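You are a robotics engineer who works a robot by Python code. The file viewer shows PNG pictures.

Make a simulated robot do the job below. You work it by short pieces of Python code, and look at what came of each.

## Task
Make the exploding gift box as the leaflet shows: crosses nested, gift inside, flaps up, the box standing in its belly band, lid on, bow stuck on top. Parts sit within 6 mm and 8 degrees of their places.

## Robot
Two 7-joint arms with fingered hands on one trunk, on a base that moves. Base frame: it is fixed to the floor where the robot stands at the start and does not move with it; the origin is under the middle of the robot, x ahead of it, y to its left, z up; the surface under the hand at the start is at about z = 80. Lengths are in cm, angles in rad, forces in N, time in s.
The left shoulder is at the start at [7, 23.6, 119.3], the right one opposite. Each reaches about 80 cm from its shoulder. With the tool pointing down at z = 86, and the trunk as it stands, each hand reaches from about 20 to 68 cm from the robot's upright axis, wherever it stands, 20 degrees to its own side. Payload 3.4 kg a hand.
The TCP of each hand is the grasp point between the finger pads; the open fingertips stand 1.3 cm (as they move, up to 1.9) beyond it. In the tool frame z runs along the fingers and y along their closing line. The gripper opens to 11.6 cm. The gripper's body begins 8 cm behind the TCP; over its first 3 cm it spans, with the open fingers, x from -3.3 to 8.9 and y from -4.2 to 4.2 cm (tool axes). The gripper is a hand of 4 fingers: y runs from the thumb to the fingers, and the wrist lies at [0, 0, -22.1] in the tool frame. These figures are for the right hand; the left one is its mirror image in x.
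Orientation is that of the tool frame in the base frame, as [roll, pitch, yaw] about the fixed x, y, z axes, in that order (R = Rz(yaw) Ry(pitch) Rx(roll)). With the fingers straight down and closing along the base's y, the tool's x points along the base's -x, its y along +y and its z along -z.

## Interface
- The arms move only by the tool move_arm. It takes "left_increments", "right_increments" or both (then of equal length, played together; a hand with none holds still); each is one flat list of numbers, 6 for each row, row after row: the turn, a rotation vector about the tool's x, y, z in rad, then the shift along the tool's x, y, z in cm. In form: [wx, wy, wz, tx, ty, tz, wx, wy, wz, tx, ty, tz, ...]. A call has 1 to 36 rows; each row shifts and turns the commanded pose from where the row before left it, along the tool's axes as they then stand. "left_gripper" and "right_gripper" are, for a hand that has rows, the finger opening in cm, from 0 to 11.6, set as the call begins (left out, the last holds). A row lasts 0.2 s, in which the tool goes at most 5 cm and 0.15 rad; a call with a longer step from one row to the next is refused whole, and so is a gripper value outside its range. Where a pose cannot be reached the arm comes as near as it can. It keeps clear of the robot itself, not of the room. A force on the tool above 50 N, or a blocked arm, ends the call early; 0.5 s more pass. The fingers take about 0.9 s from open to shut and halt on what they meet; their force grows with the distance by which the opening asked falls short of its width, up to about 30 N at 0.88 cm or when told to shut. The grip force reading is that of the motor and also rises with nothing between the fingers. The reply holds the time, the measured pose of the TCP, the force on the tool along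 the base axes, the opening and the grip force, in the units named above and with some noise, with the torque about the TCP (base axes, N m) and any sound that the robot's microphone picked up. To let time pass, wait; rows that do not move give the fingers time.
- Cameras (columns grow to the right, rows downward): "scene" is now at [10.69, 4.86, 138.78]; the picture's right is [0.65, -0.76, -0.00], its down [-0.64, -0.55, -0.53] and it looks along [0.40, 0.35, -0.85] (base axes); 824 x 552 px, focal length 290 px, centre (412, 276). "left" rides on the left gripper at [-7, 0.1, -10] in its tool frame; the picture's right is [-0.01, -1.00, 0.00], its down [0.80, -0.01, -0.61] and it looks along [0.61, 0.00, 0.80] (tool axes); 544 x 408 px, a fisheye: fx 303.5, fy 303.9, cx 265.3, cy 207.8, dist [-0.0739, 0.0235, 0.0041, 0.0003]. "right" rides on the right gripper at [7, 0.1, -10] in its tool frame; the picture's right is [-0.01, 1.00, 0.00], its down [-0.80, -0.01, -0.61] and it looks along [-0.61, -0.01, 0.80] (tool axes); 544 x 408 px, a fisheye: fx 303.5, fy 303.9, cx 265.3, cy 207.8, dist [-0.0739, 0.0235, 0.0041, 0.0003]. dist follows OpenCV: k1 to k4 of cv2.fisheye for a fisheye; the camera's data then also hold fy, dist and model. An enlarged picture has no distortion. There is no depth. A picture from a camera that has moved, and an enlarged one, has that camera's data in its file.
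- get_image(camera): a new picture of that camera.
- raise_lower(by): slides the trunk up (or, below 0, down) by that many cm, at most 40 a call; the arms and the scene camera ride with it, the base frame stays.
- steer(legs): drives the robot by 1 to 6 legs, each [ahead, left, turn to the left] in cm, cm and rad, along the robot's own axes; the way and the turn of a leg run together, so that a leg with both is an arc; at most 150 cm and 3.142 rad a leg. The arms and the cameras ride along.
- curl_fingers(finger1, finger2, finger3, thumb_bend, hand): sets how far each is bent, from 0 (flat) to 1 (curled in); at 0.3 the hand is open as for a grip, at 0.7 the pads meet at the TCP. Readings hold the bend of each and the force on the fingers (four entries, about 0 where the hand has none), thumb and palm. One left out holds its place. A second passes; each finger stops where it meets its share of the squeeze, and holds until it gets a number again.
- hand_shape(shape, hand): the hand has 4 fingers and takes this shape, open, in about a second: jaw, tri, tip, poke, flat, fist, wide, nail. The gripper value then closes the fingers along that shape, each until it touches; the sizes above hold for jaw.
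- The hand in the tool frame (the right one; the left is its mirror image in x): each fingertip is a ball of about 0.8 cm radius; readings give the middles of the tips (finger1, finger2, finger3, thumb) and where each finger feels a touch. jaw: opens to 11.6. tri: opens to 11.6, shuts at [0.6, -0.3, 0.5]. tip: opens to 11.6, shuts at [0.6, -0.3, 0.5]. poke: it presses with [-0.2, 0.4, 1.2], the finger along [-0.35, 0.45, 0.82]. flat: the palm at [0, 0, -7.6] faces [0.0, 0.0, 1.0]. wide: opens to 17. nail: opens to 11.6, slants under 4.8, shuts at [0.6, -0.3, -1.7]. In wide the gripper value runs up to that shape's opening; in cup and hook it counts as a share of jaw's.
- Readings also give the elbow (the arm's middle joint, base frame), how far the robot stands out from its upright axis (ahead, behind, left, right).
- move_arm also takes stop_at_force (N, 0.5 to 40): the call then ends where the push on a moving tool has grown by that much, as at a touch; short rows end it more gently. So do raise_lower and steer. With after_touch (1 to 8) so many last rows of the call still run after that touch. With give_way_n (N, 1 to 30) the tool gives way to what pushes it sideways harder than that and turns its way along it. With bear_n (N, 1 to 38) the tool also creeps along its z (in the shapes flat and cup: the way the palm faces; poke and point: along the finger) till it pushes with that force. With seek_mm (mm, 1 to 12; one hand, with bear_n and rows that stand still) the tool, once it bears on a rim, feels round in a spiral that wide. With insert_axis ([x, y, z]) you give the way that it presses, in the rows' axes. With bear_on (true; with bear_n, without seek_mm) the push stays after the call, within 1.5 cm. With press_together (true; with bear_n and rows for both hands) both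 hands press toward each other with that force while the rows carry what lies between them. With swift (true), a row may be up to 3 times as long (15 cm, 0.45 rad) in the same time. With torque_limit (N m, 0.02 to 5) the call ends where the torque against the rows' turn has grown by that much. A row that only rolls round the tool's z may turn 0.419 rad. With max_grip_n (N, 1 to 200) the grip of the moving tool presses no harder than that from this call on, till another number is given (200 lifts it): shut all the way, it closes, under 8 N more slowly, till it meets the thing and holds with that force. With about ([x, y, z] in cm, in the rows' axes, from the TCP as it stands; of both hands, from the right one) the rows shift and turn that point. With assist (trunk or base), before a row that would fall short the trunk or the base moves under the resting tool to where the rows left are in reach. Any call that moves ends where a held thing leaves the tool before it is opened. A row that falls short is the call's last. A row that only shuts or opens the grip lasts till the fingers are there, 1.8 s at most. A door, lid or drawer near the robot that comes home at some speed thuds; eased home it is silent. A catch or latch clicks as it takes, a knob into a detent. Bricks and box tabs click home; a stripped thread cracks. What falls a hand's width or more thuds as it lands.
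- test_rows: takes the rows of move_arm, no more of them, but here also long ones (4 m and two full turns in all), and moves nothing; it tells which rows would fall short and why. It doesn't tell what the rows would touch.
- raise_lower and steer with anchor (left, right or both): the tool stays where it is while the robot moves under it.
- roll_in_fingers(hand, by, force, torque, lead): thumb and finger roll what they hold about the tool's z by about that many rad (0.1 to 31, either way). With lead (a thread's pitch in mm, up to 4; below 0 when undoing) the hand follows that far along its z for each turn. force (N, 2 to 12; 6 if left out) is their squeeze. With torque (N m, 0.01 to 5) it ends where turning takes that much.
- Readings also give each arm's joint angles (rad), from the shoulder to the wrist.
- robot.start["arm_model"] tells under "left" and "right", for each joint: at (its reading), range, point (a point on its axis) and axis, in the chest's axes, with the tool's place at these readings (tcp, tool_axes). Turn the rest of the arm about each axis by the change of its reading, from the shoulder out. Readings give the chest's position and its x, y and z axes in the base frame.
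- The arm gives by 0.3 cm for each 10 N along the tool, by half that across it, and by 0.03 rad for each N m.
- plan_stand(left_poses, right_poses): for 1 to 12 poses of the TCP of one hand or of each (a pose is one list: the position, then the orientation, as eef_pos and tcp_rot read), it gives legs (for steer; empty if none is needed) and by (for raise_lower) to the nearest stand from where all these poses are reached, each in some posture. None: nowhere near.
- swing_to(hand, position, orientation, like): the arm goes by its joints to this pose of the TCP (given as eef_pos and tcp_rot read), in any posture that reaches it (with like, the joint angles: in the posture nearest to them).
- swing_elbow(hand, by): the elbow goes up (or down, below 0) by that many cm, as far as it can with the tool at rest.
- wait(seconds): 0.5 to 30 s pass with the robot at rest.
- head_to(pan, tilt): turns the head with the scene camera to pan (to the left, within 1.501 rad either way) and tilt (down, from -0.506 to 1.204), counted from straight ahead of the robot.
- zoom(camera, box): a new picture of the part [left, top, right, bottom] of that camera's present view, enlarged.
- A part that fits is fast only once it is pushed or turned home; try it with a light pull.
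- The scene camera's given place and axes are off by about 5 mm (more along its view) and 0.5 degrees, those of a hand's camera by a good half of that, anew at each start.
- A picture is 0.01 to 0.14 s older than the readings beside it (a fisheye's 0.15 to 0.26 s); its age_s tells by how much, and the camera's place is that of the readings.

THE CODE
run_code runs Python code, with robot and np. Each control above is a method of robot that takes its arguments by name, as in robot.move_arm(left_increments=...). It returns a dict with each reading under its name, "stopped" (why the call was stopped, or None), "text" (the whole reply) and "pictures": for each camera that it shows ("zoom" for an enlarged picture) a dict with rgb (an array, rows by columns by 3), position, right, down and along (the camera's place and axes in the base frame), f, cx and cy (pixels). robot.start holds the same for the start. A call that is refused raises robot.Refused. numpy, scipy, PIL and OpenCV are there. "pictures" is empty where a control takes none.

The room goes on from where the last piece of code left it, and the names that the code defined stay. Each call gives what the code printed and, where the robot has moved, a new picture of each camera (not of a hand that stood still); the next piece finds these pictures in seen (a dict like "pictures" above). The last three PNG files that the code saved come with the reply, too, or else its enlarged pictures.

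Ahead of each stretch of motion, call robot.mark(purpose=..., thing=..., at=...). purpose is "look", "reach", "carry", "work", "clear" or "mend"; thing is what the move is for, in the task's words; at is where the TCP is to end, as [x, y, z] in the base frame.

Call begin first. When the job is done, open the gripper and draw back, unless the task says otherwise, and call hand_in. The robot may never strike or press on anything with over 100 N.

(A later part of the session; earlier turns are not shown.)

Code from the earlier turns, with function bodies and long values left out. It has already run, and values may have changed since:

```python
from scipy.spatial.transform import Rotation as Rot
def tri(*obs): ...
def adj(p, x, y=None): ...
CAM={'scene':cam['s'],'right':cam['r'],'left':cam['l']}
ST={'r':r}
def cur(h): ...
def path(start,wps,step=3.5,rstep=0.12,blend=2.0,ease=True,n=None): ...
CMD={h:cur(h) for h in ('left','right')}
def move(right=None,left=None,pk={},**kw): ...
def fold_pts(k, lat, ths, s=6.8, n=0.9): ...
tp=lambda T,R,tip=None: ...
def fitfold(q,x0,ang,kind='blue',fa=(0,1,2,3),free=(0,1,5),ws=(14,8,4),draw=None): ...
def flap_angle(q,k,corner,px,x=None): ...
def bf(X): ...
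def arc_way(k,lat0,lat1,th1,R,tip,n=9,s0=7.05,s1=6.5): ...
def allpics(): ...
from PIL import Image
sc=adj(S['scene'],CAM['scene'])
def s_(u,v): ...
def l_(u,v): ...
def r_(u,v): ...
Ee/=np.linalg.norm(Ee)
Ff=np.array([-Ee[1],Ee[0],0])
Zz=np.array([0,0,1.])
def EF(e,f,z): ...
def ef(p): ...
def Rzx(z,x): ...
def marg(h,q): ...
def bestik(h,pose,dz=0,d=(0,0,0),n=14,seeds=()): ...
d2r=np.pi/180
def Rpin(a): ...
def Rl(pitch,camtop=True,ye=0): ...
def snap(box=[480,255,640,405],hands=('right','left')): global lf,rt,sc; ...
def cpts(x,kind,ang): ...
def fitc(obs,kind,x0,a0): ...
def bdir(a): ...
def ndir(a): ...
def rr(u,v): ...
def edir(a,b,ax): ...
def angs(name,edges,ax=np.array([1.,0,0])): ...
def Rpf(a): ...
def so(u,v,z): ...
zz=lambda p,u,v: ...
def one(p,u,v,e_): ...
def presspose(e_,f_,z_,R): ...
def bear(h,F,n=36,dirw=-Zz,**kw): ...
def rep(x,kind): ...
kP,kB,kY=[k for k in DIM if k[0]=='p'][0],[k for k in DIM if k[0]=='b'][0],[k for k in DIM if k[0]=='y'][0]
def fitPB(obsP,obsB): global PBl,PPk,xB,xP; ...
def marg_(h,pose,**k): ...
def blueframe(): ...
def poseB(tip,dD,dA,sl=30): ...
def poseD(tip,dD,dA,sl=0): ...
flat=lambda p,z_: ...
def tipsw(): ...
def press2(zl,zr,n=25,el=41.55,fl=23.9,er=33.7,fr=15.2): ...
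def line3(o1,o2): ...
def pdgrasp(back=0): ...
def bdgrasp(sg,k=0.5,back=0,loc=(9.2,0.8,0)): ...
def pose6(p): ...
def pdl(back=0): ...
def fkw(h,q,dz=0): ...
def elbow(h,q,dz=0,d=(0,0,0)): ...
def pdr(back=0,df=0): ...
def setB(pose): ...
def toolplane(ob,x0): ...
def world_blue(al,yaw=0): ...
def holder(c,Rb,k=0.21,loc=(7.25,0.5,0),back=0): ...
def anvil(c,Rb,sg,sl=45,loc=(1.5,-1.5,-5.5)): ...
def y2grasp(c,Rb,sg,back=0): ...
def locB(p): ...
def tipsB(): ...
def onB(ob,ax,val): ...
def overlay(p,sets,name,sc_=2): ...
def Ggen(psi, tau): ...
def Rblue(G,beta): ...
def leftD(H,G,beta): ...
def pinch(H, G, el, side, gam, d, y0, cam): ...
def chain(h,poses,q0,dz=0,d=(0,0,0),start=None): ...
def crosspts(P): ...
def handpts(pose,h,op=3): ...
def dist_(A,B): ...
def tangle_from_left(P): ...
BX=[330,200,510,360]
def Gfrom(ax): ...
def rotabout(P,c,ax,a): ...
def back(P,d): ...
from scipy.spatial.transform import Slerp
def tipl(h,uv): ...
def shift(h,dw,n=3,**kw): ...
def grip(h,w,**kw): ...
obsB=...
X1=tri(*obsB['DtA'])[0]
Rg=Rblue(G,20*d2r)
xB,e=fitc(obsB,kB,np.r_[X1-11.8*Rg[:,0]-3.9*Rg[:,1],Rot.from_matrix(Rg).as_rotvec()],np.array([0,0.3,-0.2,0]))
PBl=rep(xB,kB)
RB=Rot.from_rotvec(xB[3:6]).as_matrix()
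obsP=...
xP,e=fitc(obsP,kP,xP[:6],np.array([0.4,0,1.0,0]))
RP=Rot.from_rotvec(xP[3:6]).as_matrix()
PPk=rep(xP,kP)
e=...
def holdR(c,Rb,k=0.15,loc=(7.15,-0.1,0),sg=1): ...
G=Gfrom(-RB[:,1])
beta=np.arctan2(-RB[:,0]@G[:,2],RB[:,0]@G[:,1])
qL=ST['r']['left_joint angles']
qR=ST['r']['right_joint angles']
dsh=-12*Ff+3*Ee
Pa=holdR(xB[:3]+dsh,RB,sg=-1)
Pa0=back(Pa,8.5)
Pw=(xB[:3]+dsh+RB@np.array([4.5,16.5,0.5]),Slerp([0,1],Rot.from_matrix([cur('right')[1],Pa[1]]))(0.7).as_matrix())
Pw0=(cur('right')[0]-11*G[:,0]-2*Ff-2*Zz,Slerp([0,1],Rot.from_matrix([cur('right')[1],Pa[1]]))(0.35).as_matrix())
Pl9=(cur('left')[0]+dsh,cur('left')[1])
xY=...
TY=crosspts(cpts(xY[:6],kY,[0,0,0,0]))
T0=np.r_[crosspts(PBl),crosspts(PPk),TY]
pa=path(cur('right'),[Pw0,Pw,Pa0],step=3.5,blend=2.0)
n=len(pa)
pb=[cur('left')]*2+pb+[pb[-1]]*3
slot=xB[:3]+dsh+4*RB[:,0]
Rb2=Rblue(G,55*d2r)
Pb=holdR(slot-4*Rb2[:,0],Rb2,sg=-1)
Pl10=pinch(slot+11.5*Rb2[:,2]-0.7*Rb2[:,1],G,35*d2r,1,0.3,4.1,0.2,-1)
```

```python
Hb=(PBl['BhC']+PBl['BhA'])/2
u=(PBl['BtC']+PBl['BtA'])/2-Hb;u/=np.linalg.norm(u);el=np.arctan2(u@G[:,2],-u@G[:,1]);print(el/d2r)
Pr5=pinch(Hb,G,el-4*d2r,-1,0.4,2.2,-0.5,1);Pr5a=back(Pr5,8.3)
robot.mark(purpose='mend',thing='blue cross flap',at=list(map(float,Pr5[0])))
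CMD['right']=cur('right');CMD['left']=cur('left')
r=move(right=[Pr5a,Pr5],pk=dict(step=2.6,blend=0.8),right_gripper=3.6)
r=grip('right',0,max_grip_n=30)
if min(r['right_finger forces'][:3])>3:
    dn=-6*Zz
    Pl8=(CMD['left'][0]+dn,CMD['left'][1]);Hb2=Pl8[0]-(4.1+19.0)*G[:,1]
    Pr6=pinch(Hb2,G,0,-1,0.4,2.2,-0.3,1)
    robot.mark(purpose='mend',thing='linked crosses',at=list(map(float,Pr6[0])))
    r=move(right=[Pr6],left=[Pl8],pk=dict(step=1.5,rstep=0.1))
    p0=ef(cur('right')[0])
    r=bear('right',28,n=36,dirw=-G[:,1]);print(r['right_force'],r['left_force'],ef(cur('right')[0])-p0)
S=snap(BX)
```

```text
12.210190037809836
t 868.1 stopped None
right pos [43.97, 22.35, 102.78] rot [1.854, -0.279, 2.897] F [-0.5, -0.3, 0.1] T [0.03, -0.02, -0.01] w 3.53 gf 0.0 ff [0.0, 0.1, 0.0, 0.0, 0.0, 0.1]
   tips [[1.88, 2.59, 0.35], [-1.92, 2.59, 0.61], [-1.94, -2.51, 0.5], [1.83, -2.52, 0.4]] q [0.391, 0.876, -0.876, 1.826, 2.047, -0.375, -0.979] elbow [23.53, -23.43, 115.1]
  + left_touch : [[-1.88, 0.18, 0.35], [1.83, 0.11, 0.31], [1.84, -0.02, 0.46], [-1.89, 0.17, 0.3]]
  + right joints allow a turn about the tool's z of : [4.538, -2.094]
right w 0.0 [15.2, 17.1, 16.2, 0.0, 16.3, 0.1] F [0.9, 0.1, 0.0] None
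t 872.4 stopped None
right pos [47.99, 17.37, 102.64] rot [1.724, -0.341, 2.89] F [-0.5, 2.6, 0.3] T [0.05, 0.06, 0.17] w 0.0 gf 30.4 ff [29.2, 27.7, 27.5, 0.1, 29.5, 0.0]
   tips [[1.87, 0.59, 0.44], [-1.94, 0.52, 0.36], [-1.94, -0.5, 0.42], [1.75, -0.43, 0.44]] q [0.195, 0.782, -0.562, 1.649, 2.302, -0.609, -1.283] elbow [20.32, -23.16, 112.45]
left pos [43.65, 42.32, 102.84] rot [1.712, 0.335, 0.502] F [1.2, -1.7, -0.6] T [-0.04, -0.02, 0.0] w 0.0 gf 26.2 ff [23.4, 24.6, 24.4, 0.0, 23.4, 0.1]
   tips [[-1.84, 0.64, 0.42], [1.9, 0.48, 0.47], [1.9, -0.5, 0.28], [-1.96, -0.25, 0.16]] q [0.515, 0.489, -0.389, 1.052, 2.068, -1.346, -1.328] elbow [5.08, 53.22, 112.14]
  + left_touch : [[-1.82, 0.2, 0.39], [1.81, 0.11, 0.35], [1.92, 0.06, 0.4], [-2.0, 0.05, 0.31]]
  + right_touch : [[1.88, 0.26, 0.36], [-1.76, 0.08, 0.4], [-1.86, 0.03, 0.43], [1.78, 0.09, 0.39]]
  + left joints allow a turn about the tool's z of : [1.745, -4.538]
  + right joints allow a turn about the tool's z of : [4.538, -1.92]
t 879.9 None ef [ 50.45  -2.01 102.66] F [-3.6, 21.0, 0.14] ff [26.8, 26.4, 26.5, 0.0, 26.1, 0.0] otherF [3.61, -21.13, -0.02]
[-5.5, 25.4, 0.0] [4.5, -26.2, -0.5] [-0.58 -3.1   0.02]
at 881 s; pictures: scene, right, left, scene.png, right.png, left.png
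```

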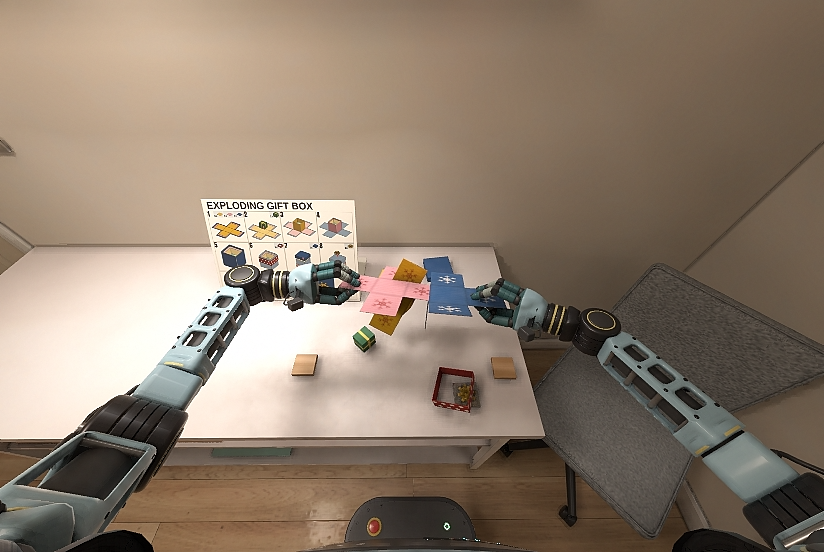

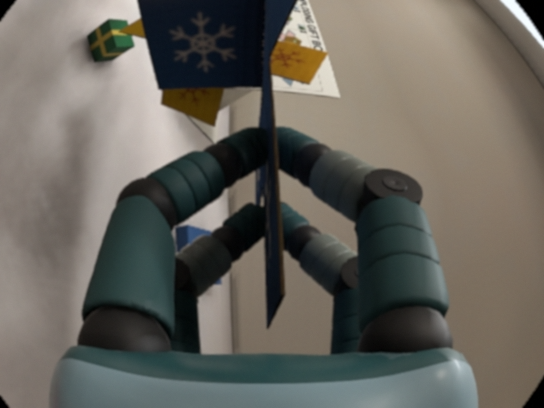

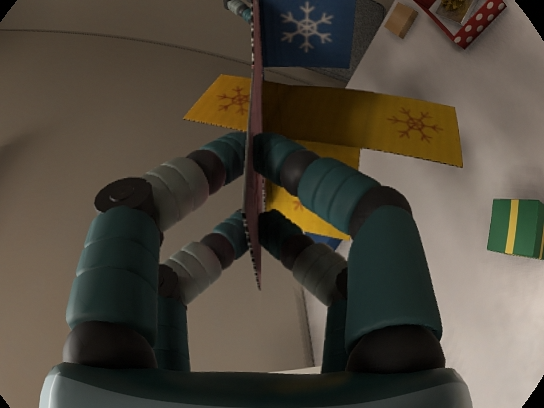

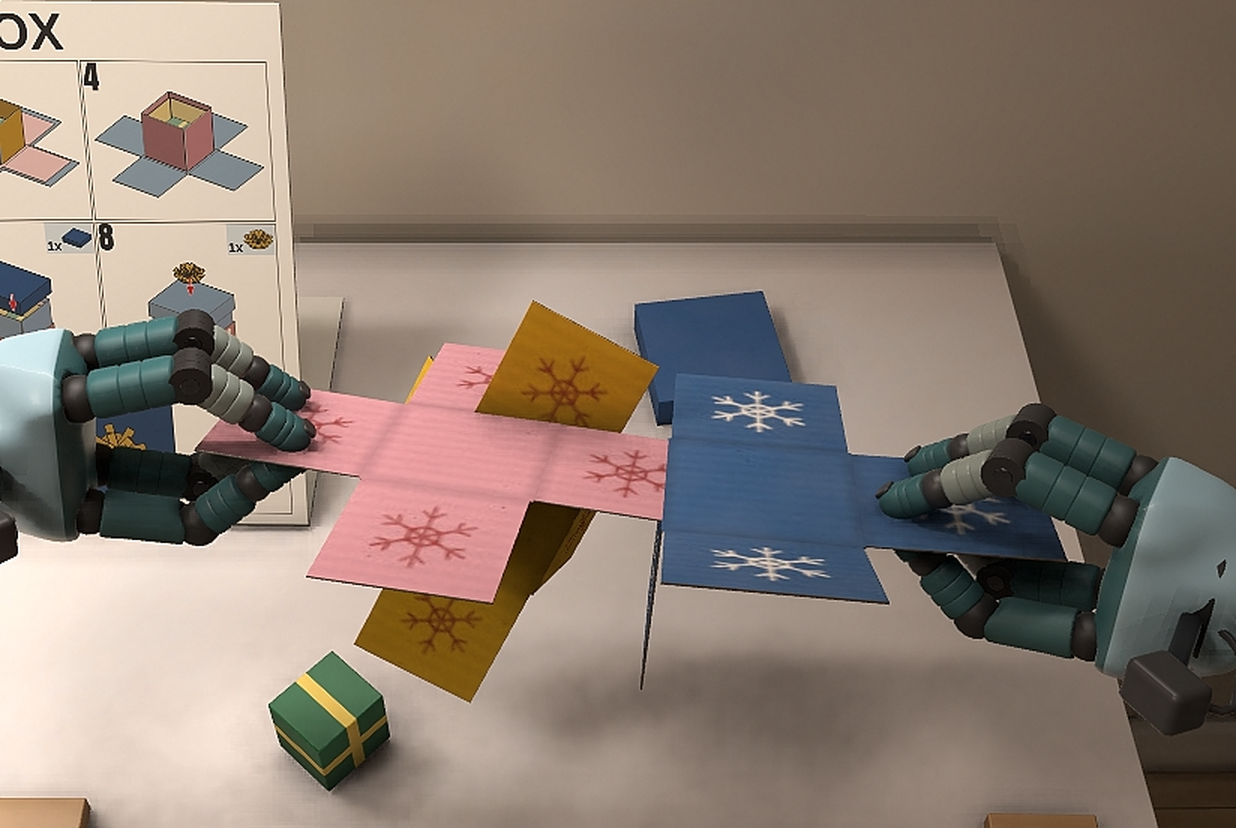

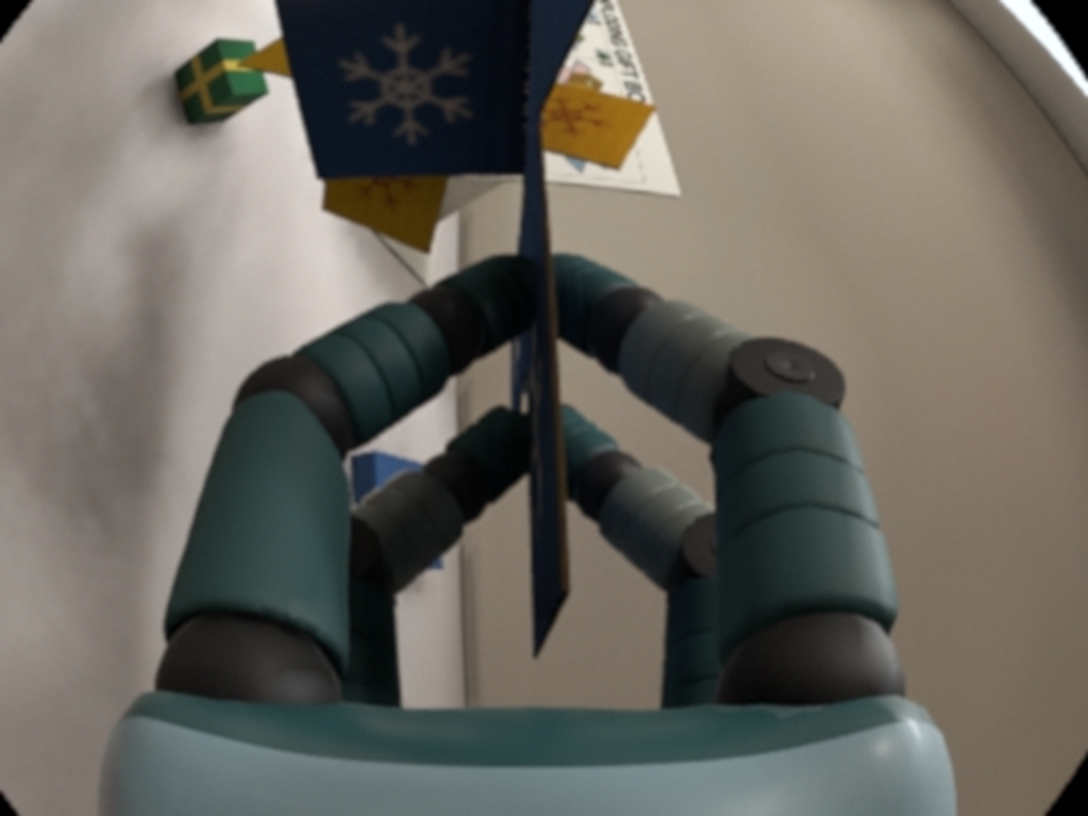

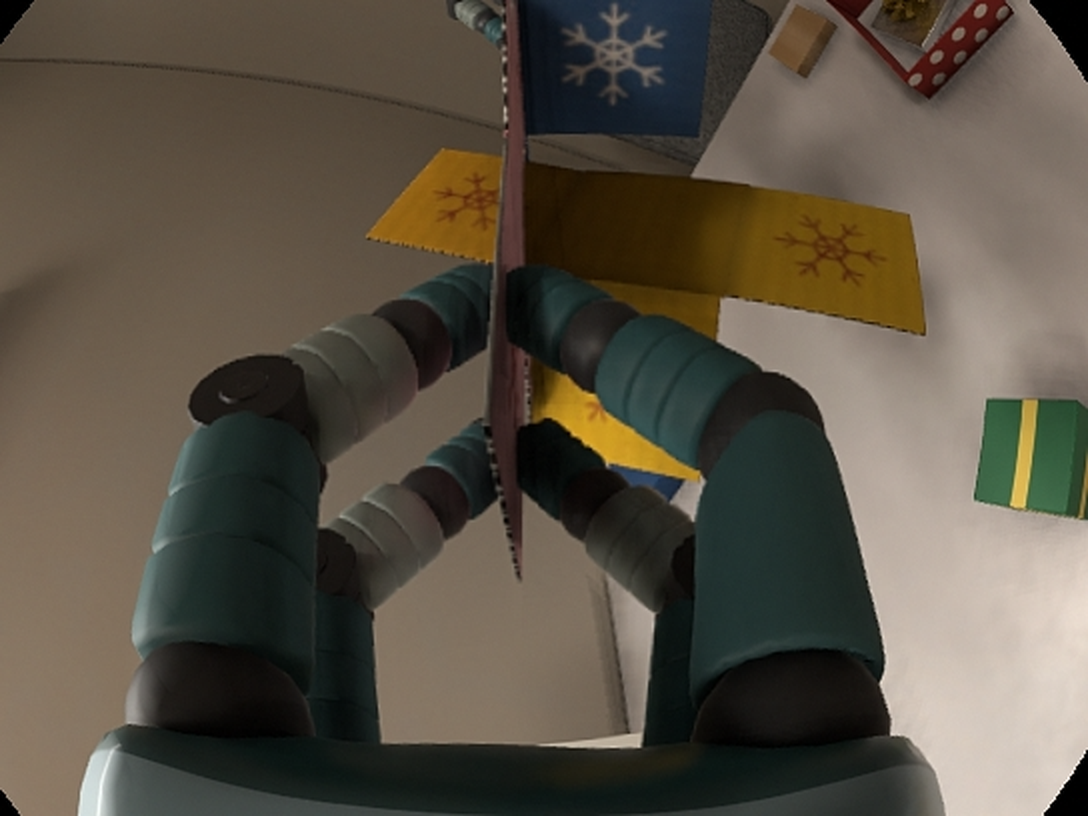

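```python
p0=ef(cur('right')[0])
r=bear('right',29,n=36,dirw=-G[:,1]);print(r['right_force'],r['left_force'],ef(cur('right')[0])-p0)
if np.linalg.norm(r['right_force'])>10 and min(r['left_finger forces'][:3])>5:
    r=bear('right',29,n=22,dirw=-G[:,1]);print(r['right_force'],r['left_force'],ef(cur('right')[0])-p0,r['left_finger forces'])
S=snap(BX)
```

```text
t 892.6 None ef [ 50.31  -3.93 102.66] F [-4.17, 25.05, 0.03] ff [26.1, 26.8, 26.8, 0.1, 25.4, 0.0] otherF [4.24, -25.16, -0.14]
[-3.7, 25.6, -0.2] [4.7, -26.0, 0.1] [-0.14 -1.92  0.  ]
t 897.4 None ef [ 49.97  -4.85 102.7 ] F [-4.54, 25.98, 0.11] ff [26.1, 26.6, 26.8, 0.1, 25.4, 0.0] otherF [4.36, -26.0, -0.07]
[-4.7, 26.7, 0.0] [4.1, -26.5, -1.2] [-0.48 -2.84  0.04] [21.7, 22.6, 21.9, 0.0, 21.8, 0.0]
at 898 s; pictures: scene, right, scene.png, right.png, left.png
```

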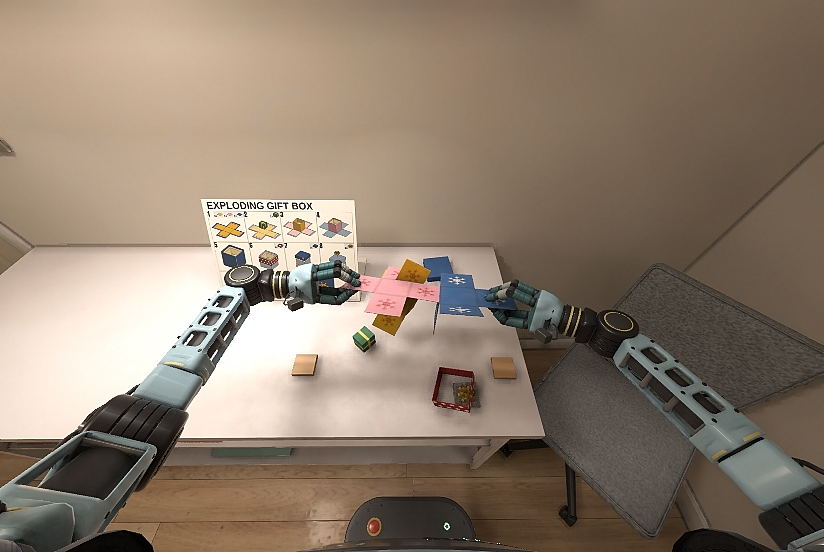

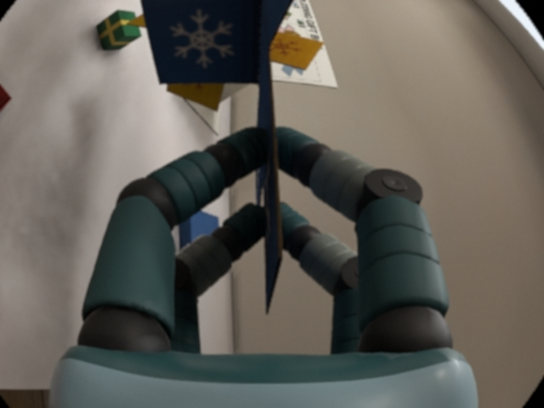

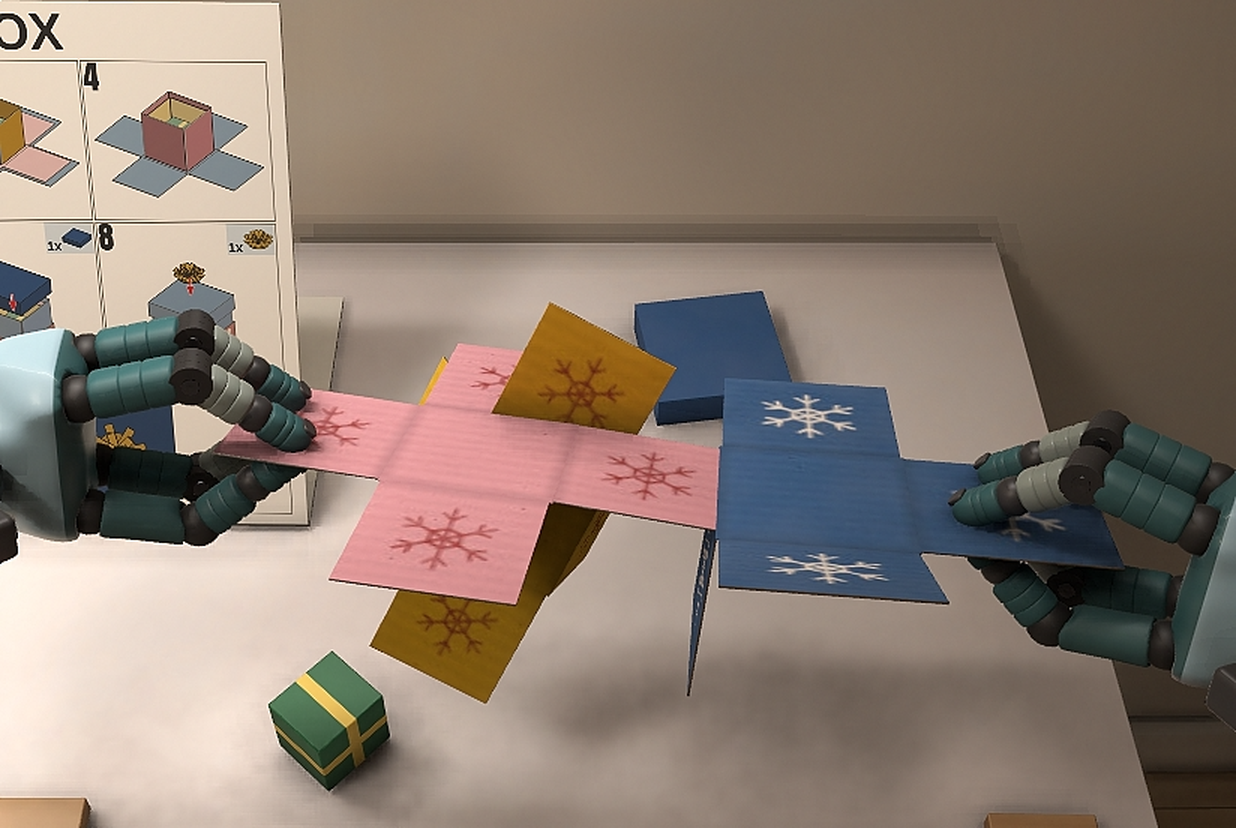

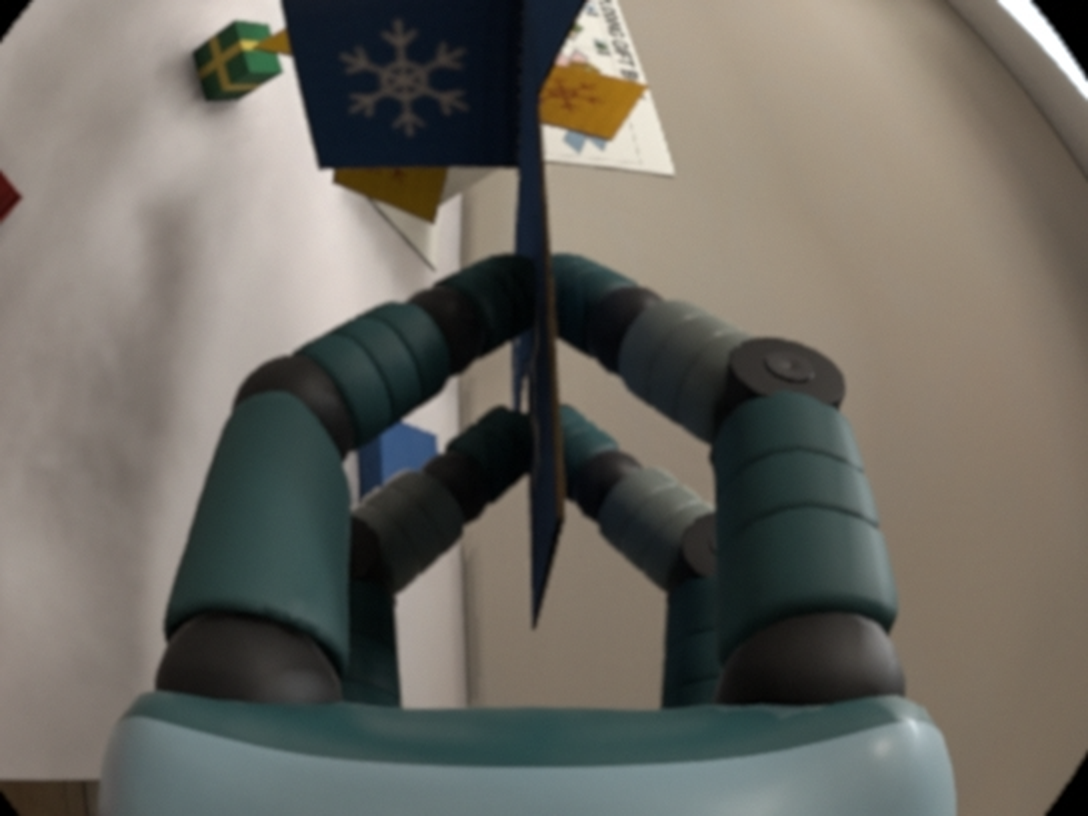

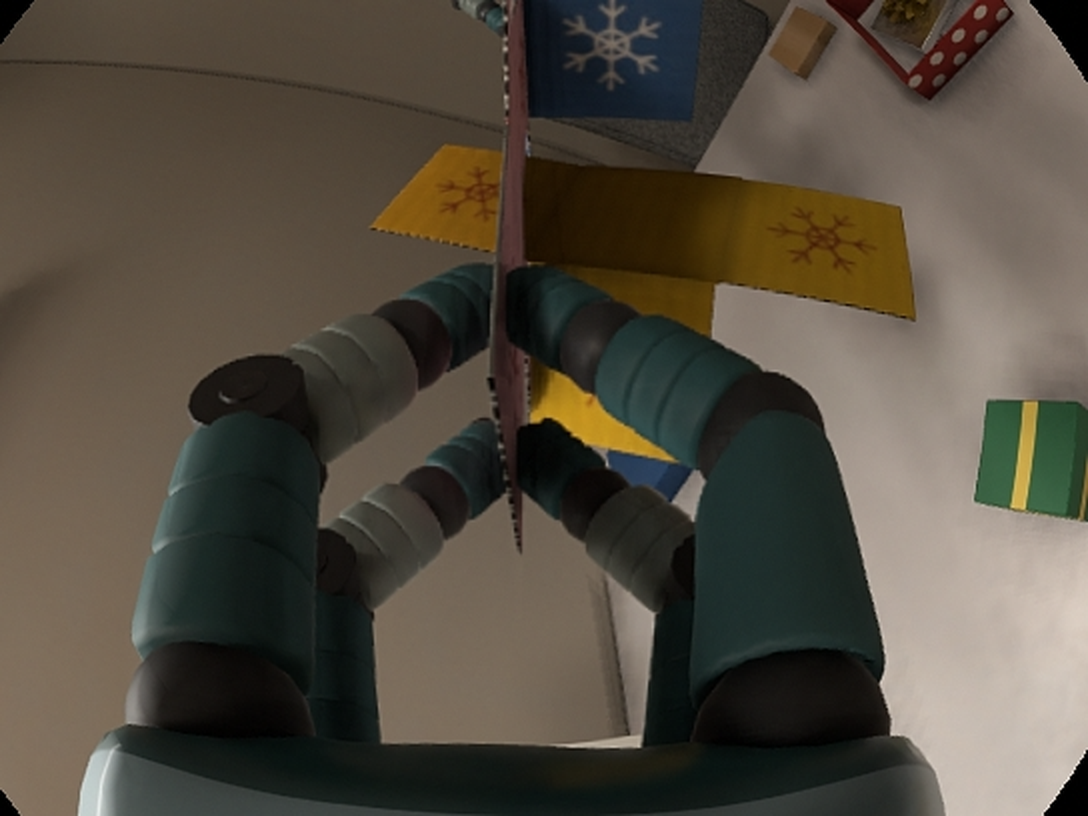

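```python
p0=ef(cur('right')[0])
r=bear('right',29,n=24,dirw=-G[:,1]);print(r['right_force'],r['left_force'],ef(cur('right')[0])-p0,r['left_finger forces'])
S=snap([310,220,530,400])
```

```text
t 907.9 None ef [ 49.76  -6.93 102.71] F [-3.64, 23.51, -0.01] ff [26.7, 26.7, 25.2, 0.0, 28.4, 0.0] otherF [3.66, -23.66, 0.11]
[-4.1, 22.9, 0.1] [3.4, -21.6, 0.8] [-0.21 -2.08  0.01] [24.8, 19.3, 20.2, 0.0, 23.1, 0.0]
at 909 s; pictures: scene, right, left, scene.png, right.png, left.png
```

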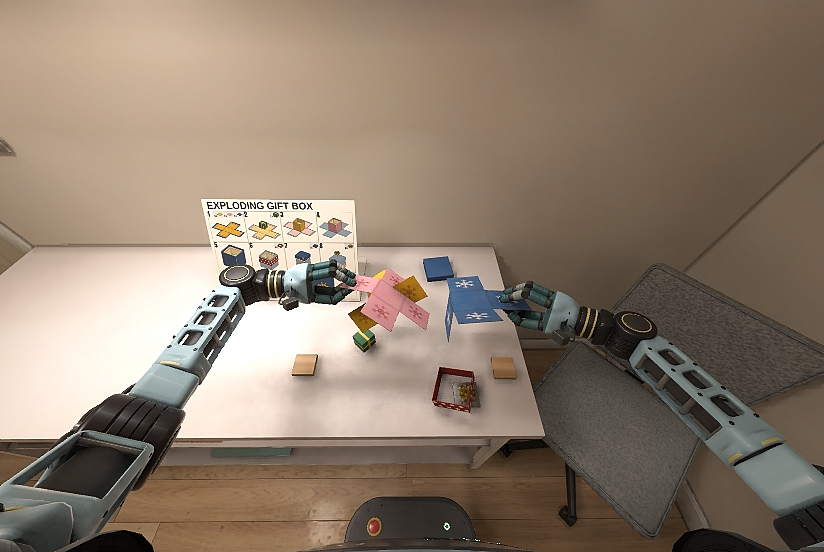

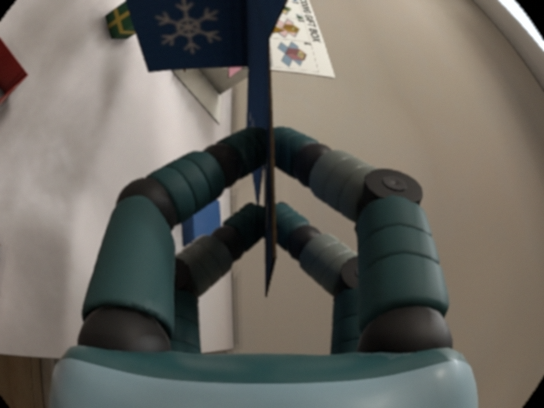

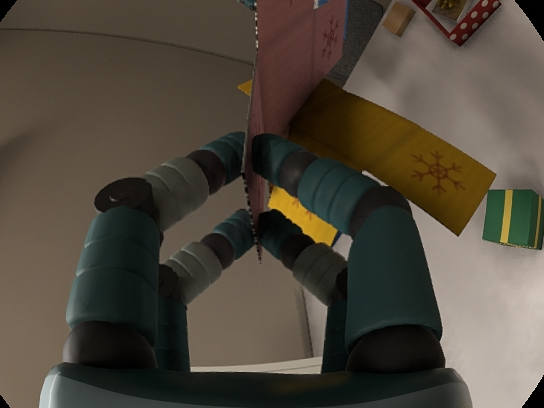

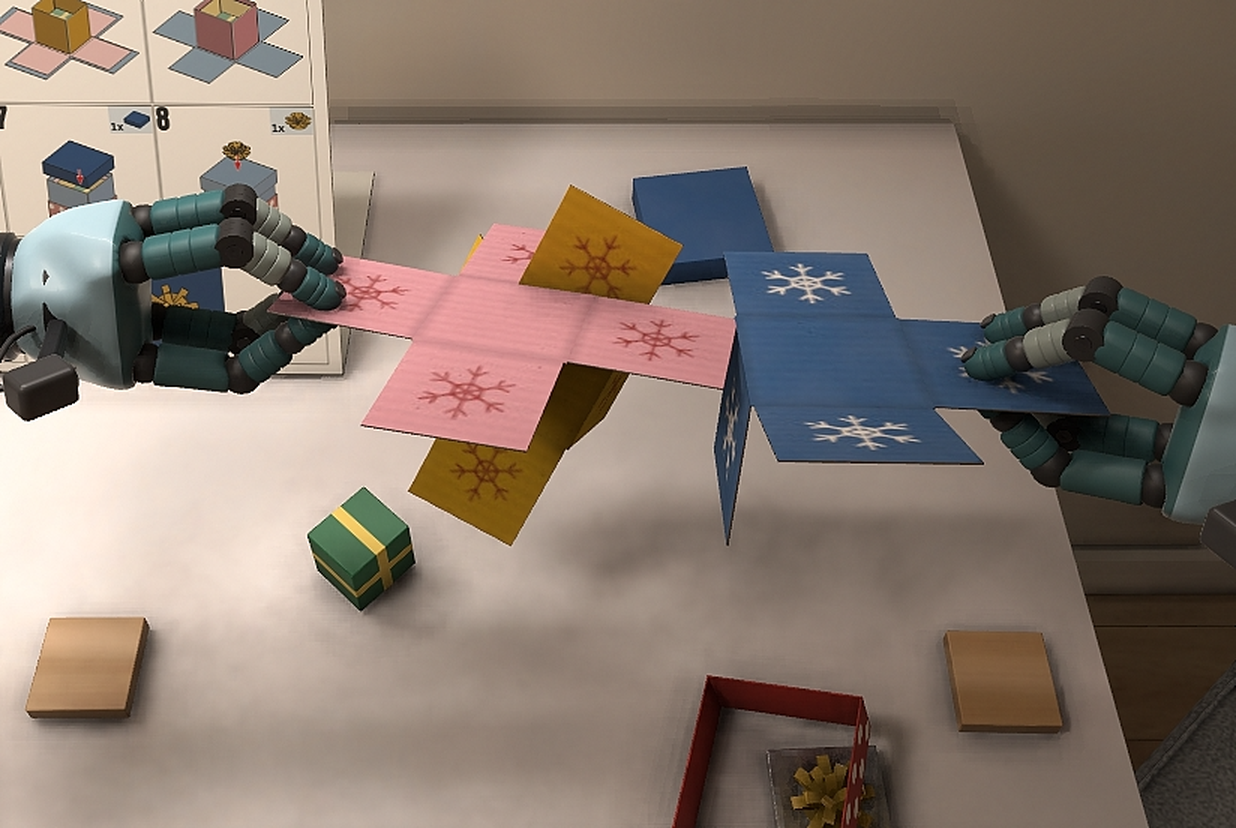

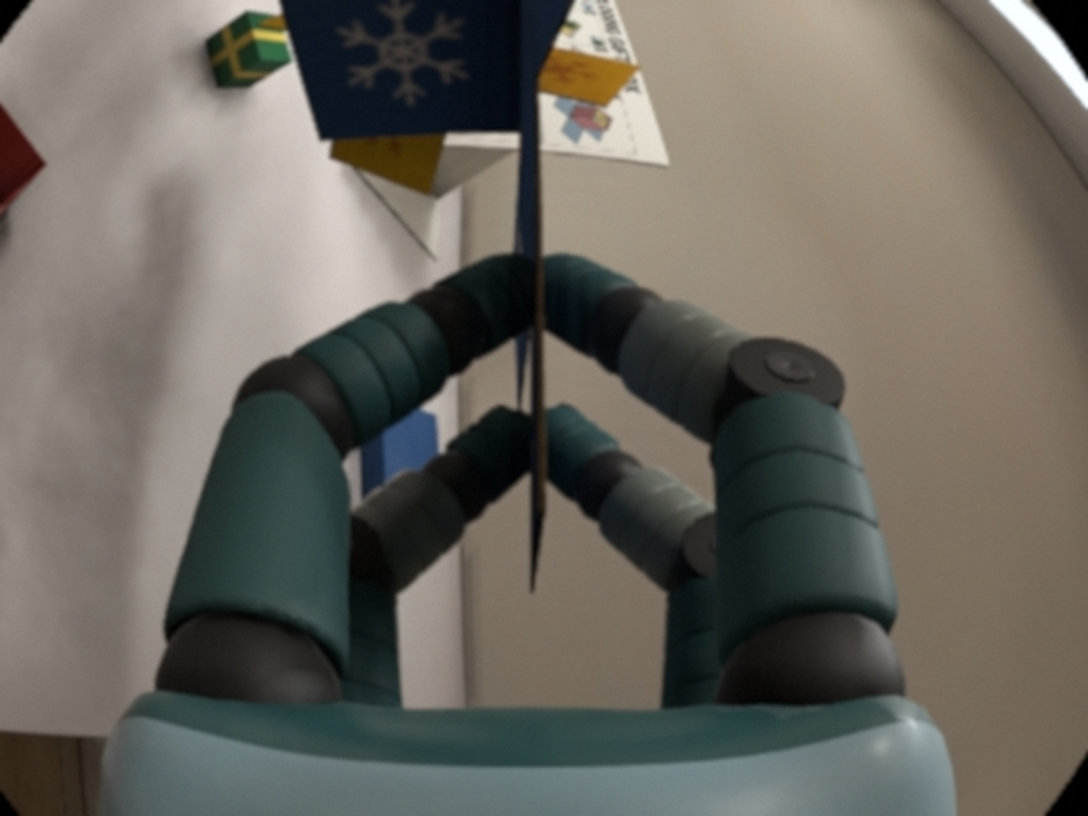

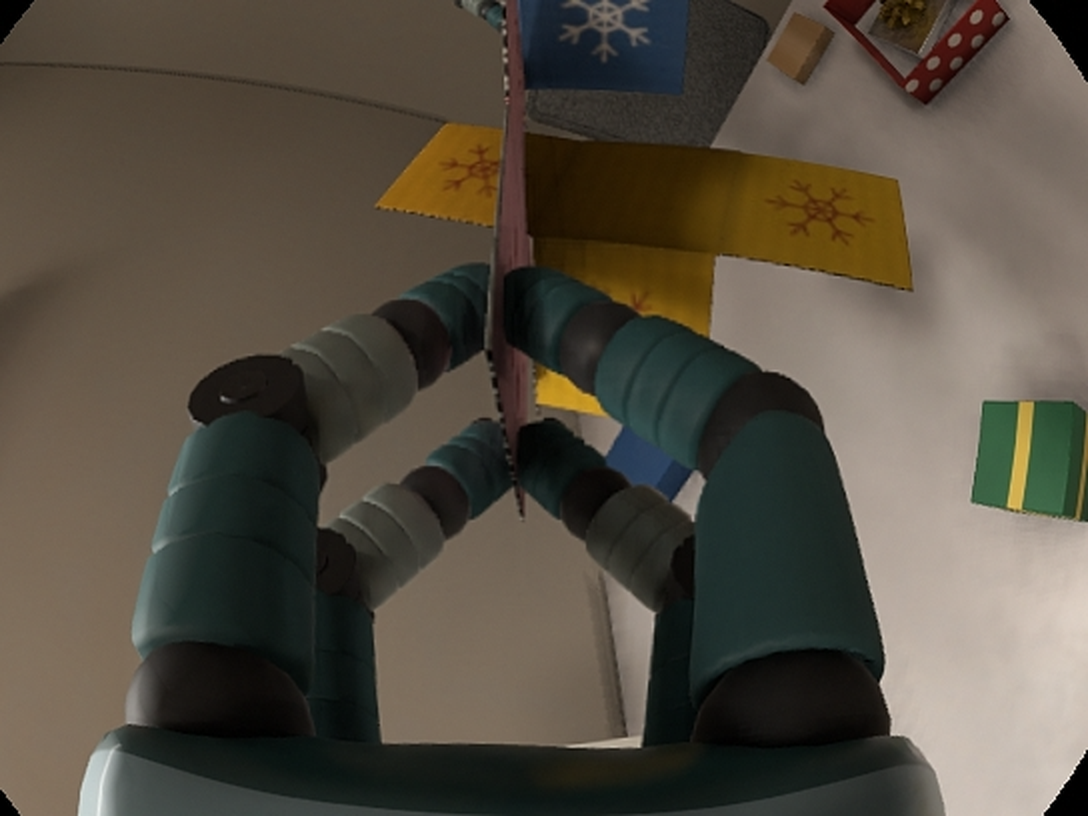

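```python
print(seen.keys())
sc0=adj(seen['scene'],CAM['scene']);rt0=adj(seen['right'],CAM['right']);lf0=adj(seen['left'],CAM['left'])
# blue in the pinch: from the enlarged pictures (the pinch did not change when the link let go)
obsB={'BtA':[s_(1110,415),r_(541,508)],'BtC':[r_(533,592)],'BhC':[s_(900,319)],'BhA':[s_(935,407)],'AtB':[s_(983,464)],'AtD':[s_(777,460)],'CtB':[s_(867,254)],'CtD':[s_(724,252)],'DtA':[s_(728,545)],'DtC':[s_(714,447),r_(321,139)]}
Rg=Rblue(G,0);xB,e=fitc(obsB,kB,np.r_[cur('right')[0]+8*G[:,1],Rot.from_matrix(Rg).as_rotvec()],np.array([-1.5,0.3,0,0]));print(np.abs(e).max(1));PBl=rep(xB,kB)
RB=Rot.from_rotvec(xB[3:6]).as_matrix()
def flapframe(P,nm):
    # frame of a flap: origin mid hinge, axes (u hinge->tip, t along the hinge, inner normal)
    i='DABC'.index(nm);a,b='DABC'[(i+1)%4],'DABC'[(i-1)%4]
    o=(P[nm+'h'+a]+P[nm+'h'+b])/2;u=(P[nm+'t'+a]+P[nm+'t'+b])/2-o;u/=np.linalg.norm(u);t=P[nm+'h'+a]-P[nm+'h'+b];t/=np.linalg.norm(t)
    return o,np.c_[u,t,np.cross(u,t)]
def inhand(h,P,nm):
    o,F=flapframe(P,nm);p,R=cur(h);return F.T@(p-o),F.T@R
HB=inhand('right',PBl,'B');print(HB[0].round(2),HB[1].round(2))
def holdpose(Hh,o,out,ang,nrm=Zz):
    # hand pose for a held flap whose hinge middle is at o, with outward direction 'out' (base plane) and fold angle ang
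    out=np.array(out,float);out-=nrm*(out@nrm);out/=np.linalg.norm(out);u=np.cos(ang)*out+np.sin(ang)*nrm;t=np.cross(nrm,out);F=np.c_[u,t,np.cross(u,t)]
    return o+F@Hh[0],F@Hh[1]
oB=EF(58.5,-7,80.55)
W=[holdpose(HB,EF(56,-6.5,93),-Ff,25*d2r),holdpose(HB,EF(58.5,-7,84),-Ff,55*d2r),holdpose(HB,oB,-Ff,80*d2r),holdpose(HB,oB,-Ff,102*d2r)]
qR=ST['r']['right_joint angles'];print(*chain('right',W,qR,start=cur('right')),sep='\n');print([ef(w[0]).round(1) for w in W])
Image.fromarray(seen['scene']['rgb'][240:370,320:540]).resize((1320,780),Image.LANCZOS).save('a.png')
```

```text
dict_keys(['scene', 'right', 'left'])
[0.05 0.05 0.06 0.05 0.03 0.03 0.12 0.01 0.04 0.05 0.06 0.12]
blue c [ 49.92   0.87 103.08] n [ 0.38 -0.01  0.93] D [ 0.04  1.   -0.  ] ang DABC [-85.  18.  -3.  -3.]
   {'DhC': [53.7, 4.7, 101.6], 'DhA': [46.5, 5.0, 104.5], 'BhC': [53.4, -3.2, 101.6], 'BhA': [46.2, -3.0, 104.6], 'DtC': [50.8, 5.5, 94.4], 'DtA': [43.6, 5.8, 97.3], 'CtD': [60.8, 4.3, 98.3], 'CtB': [60.6, -3.4, 98.3]}
[ 3.83  0.26 -0.13] [[-0.48 -0.01 -0.88]
 [-0.88 -0.02  0.48]
 [-0.02  1.    0.  ]]
(0.76, 0.0, [0.41, 0.68, -0.51, 1.1, 2.1, -0.95, -1.88])
(1.04, 0.0, [0.58, 0.64, -0.82, 1.1, 1.52, -0.69, -1.56])
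(0.95, 0.0, [0.64, 0.55, -0.98, 1.2, 0.73, -0.79, -1.0])
(0.78, 0.0, [0.72, 0.38, -1.12, 1.15, 0.31, -1.07, -0.79])
[array([ 56.3, -10. ,  94.5]), array([58.8, -9.3, 87.1]), array([58.8, -7.8, 84.3]), array([58.8, -6.3, 84.3])]
at 909 s; pictures: a.png
```

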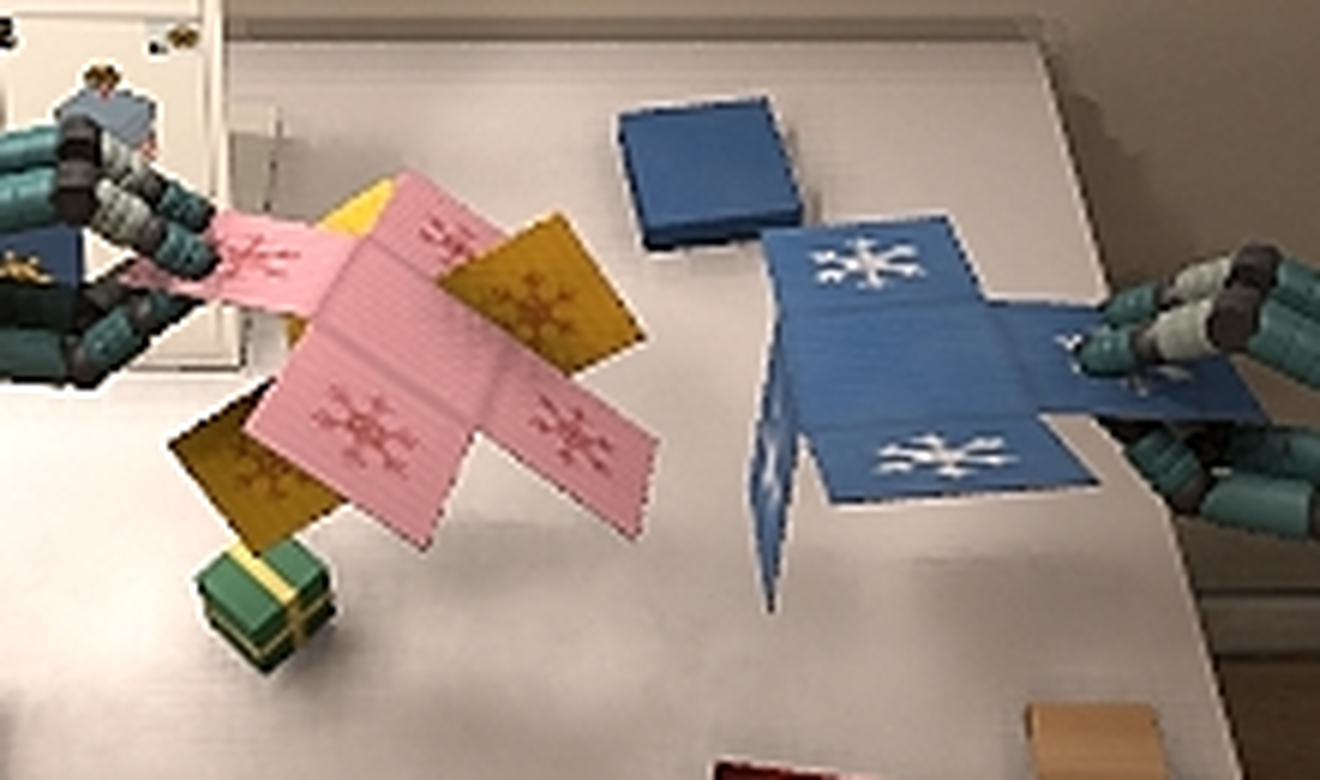

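```python
BX=[310,220,530,400];S=snap(BX);print(cur('left')[0])
```

```text
[ 43.8   41.45 102.88]
at 914 s; pictures: scene.png, right.png, left.png
```

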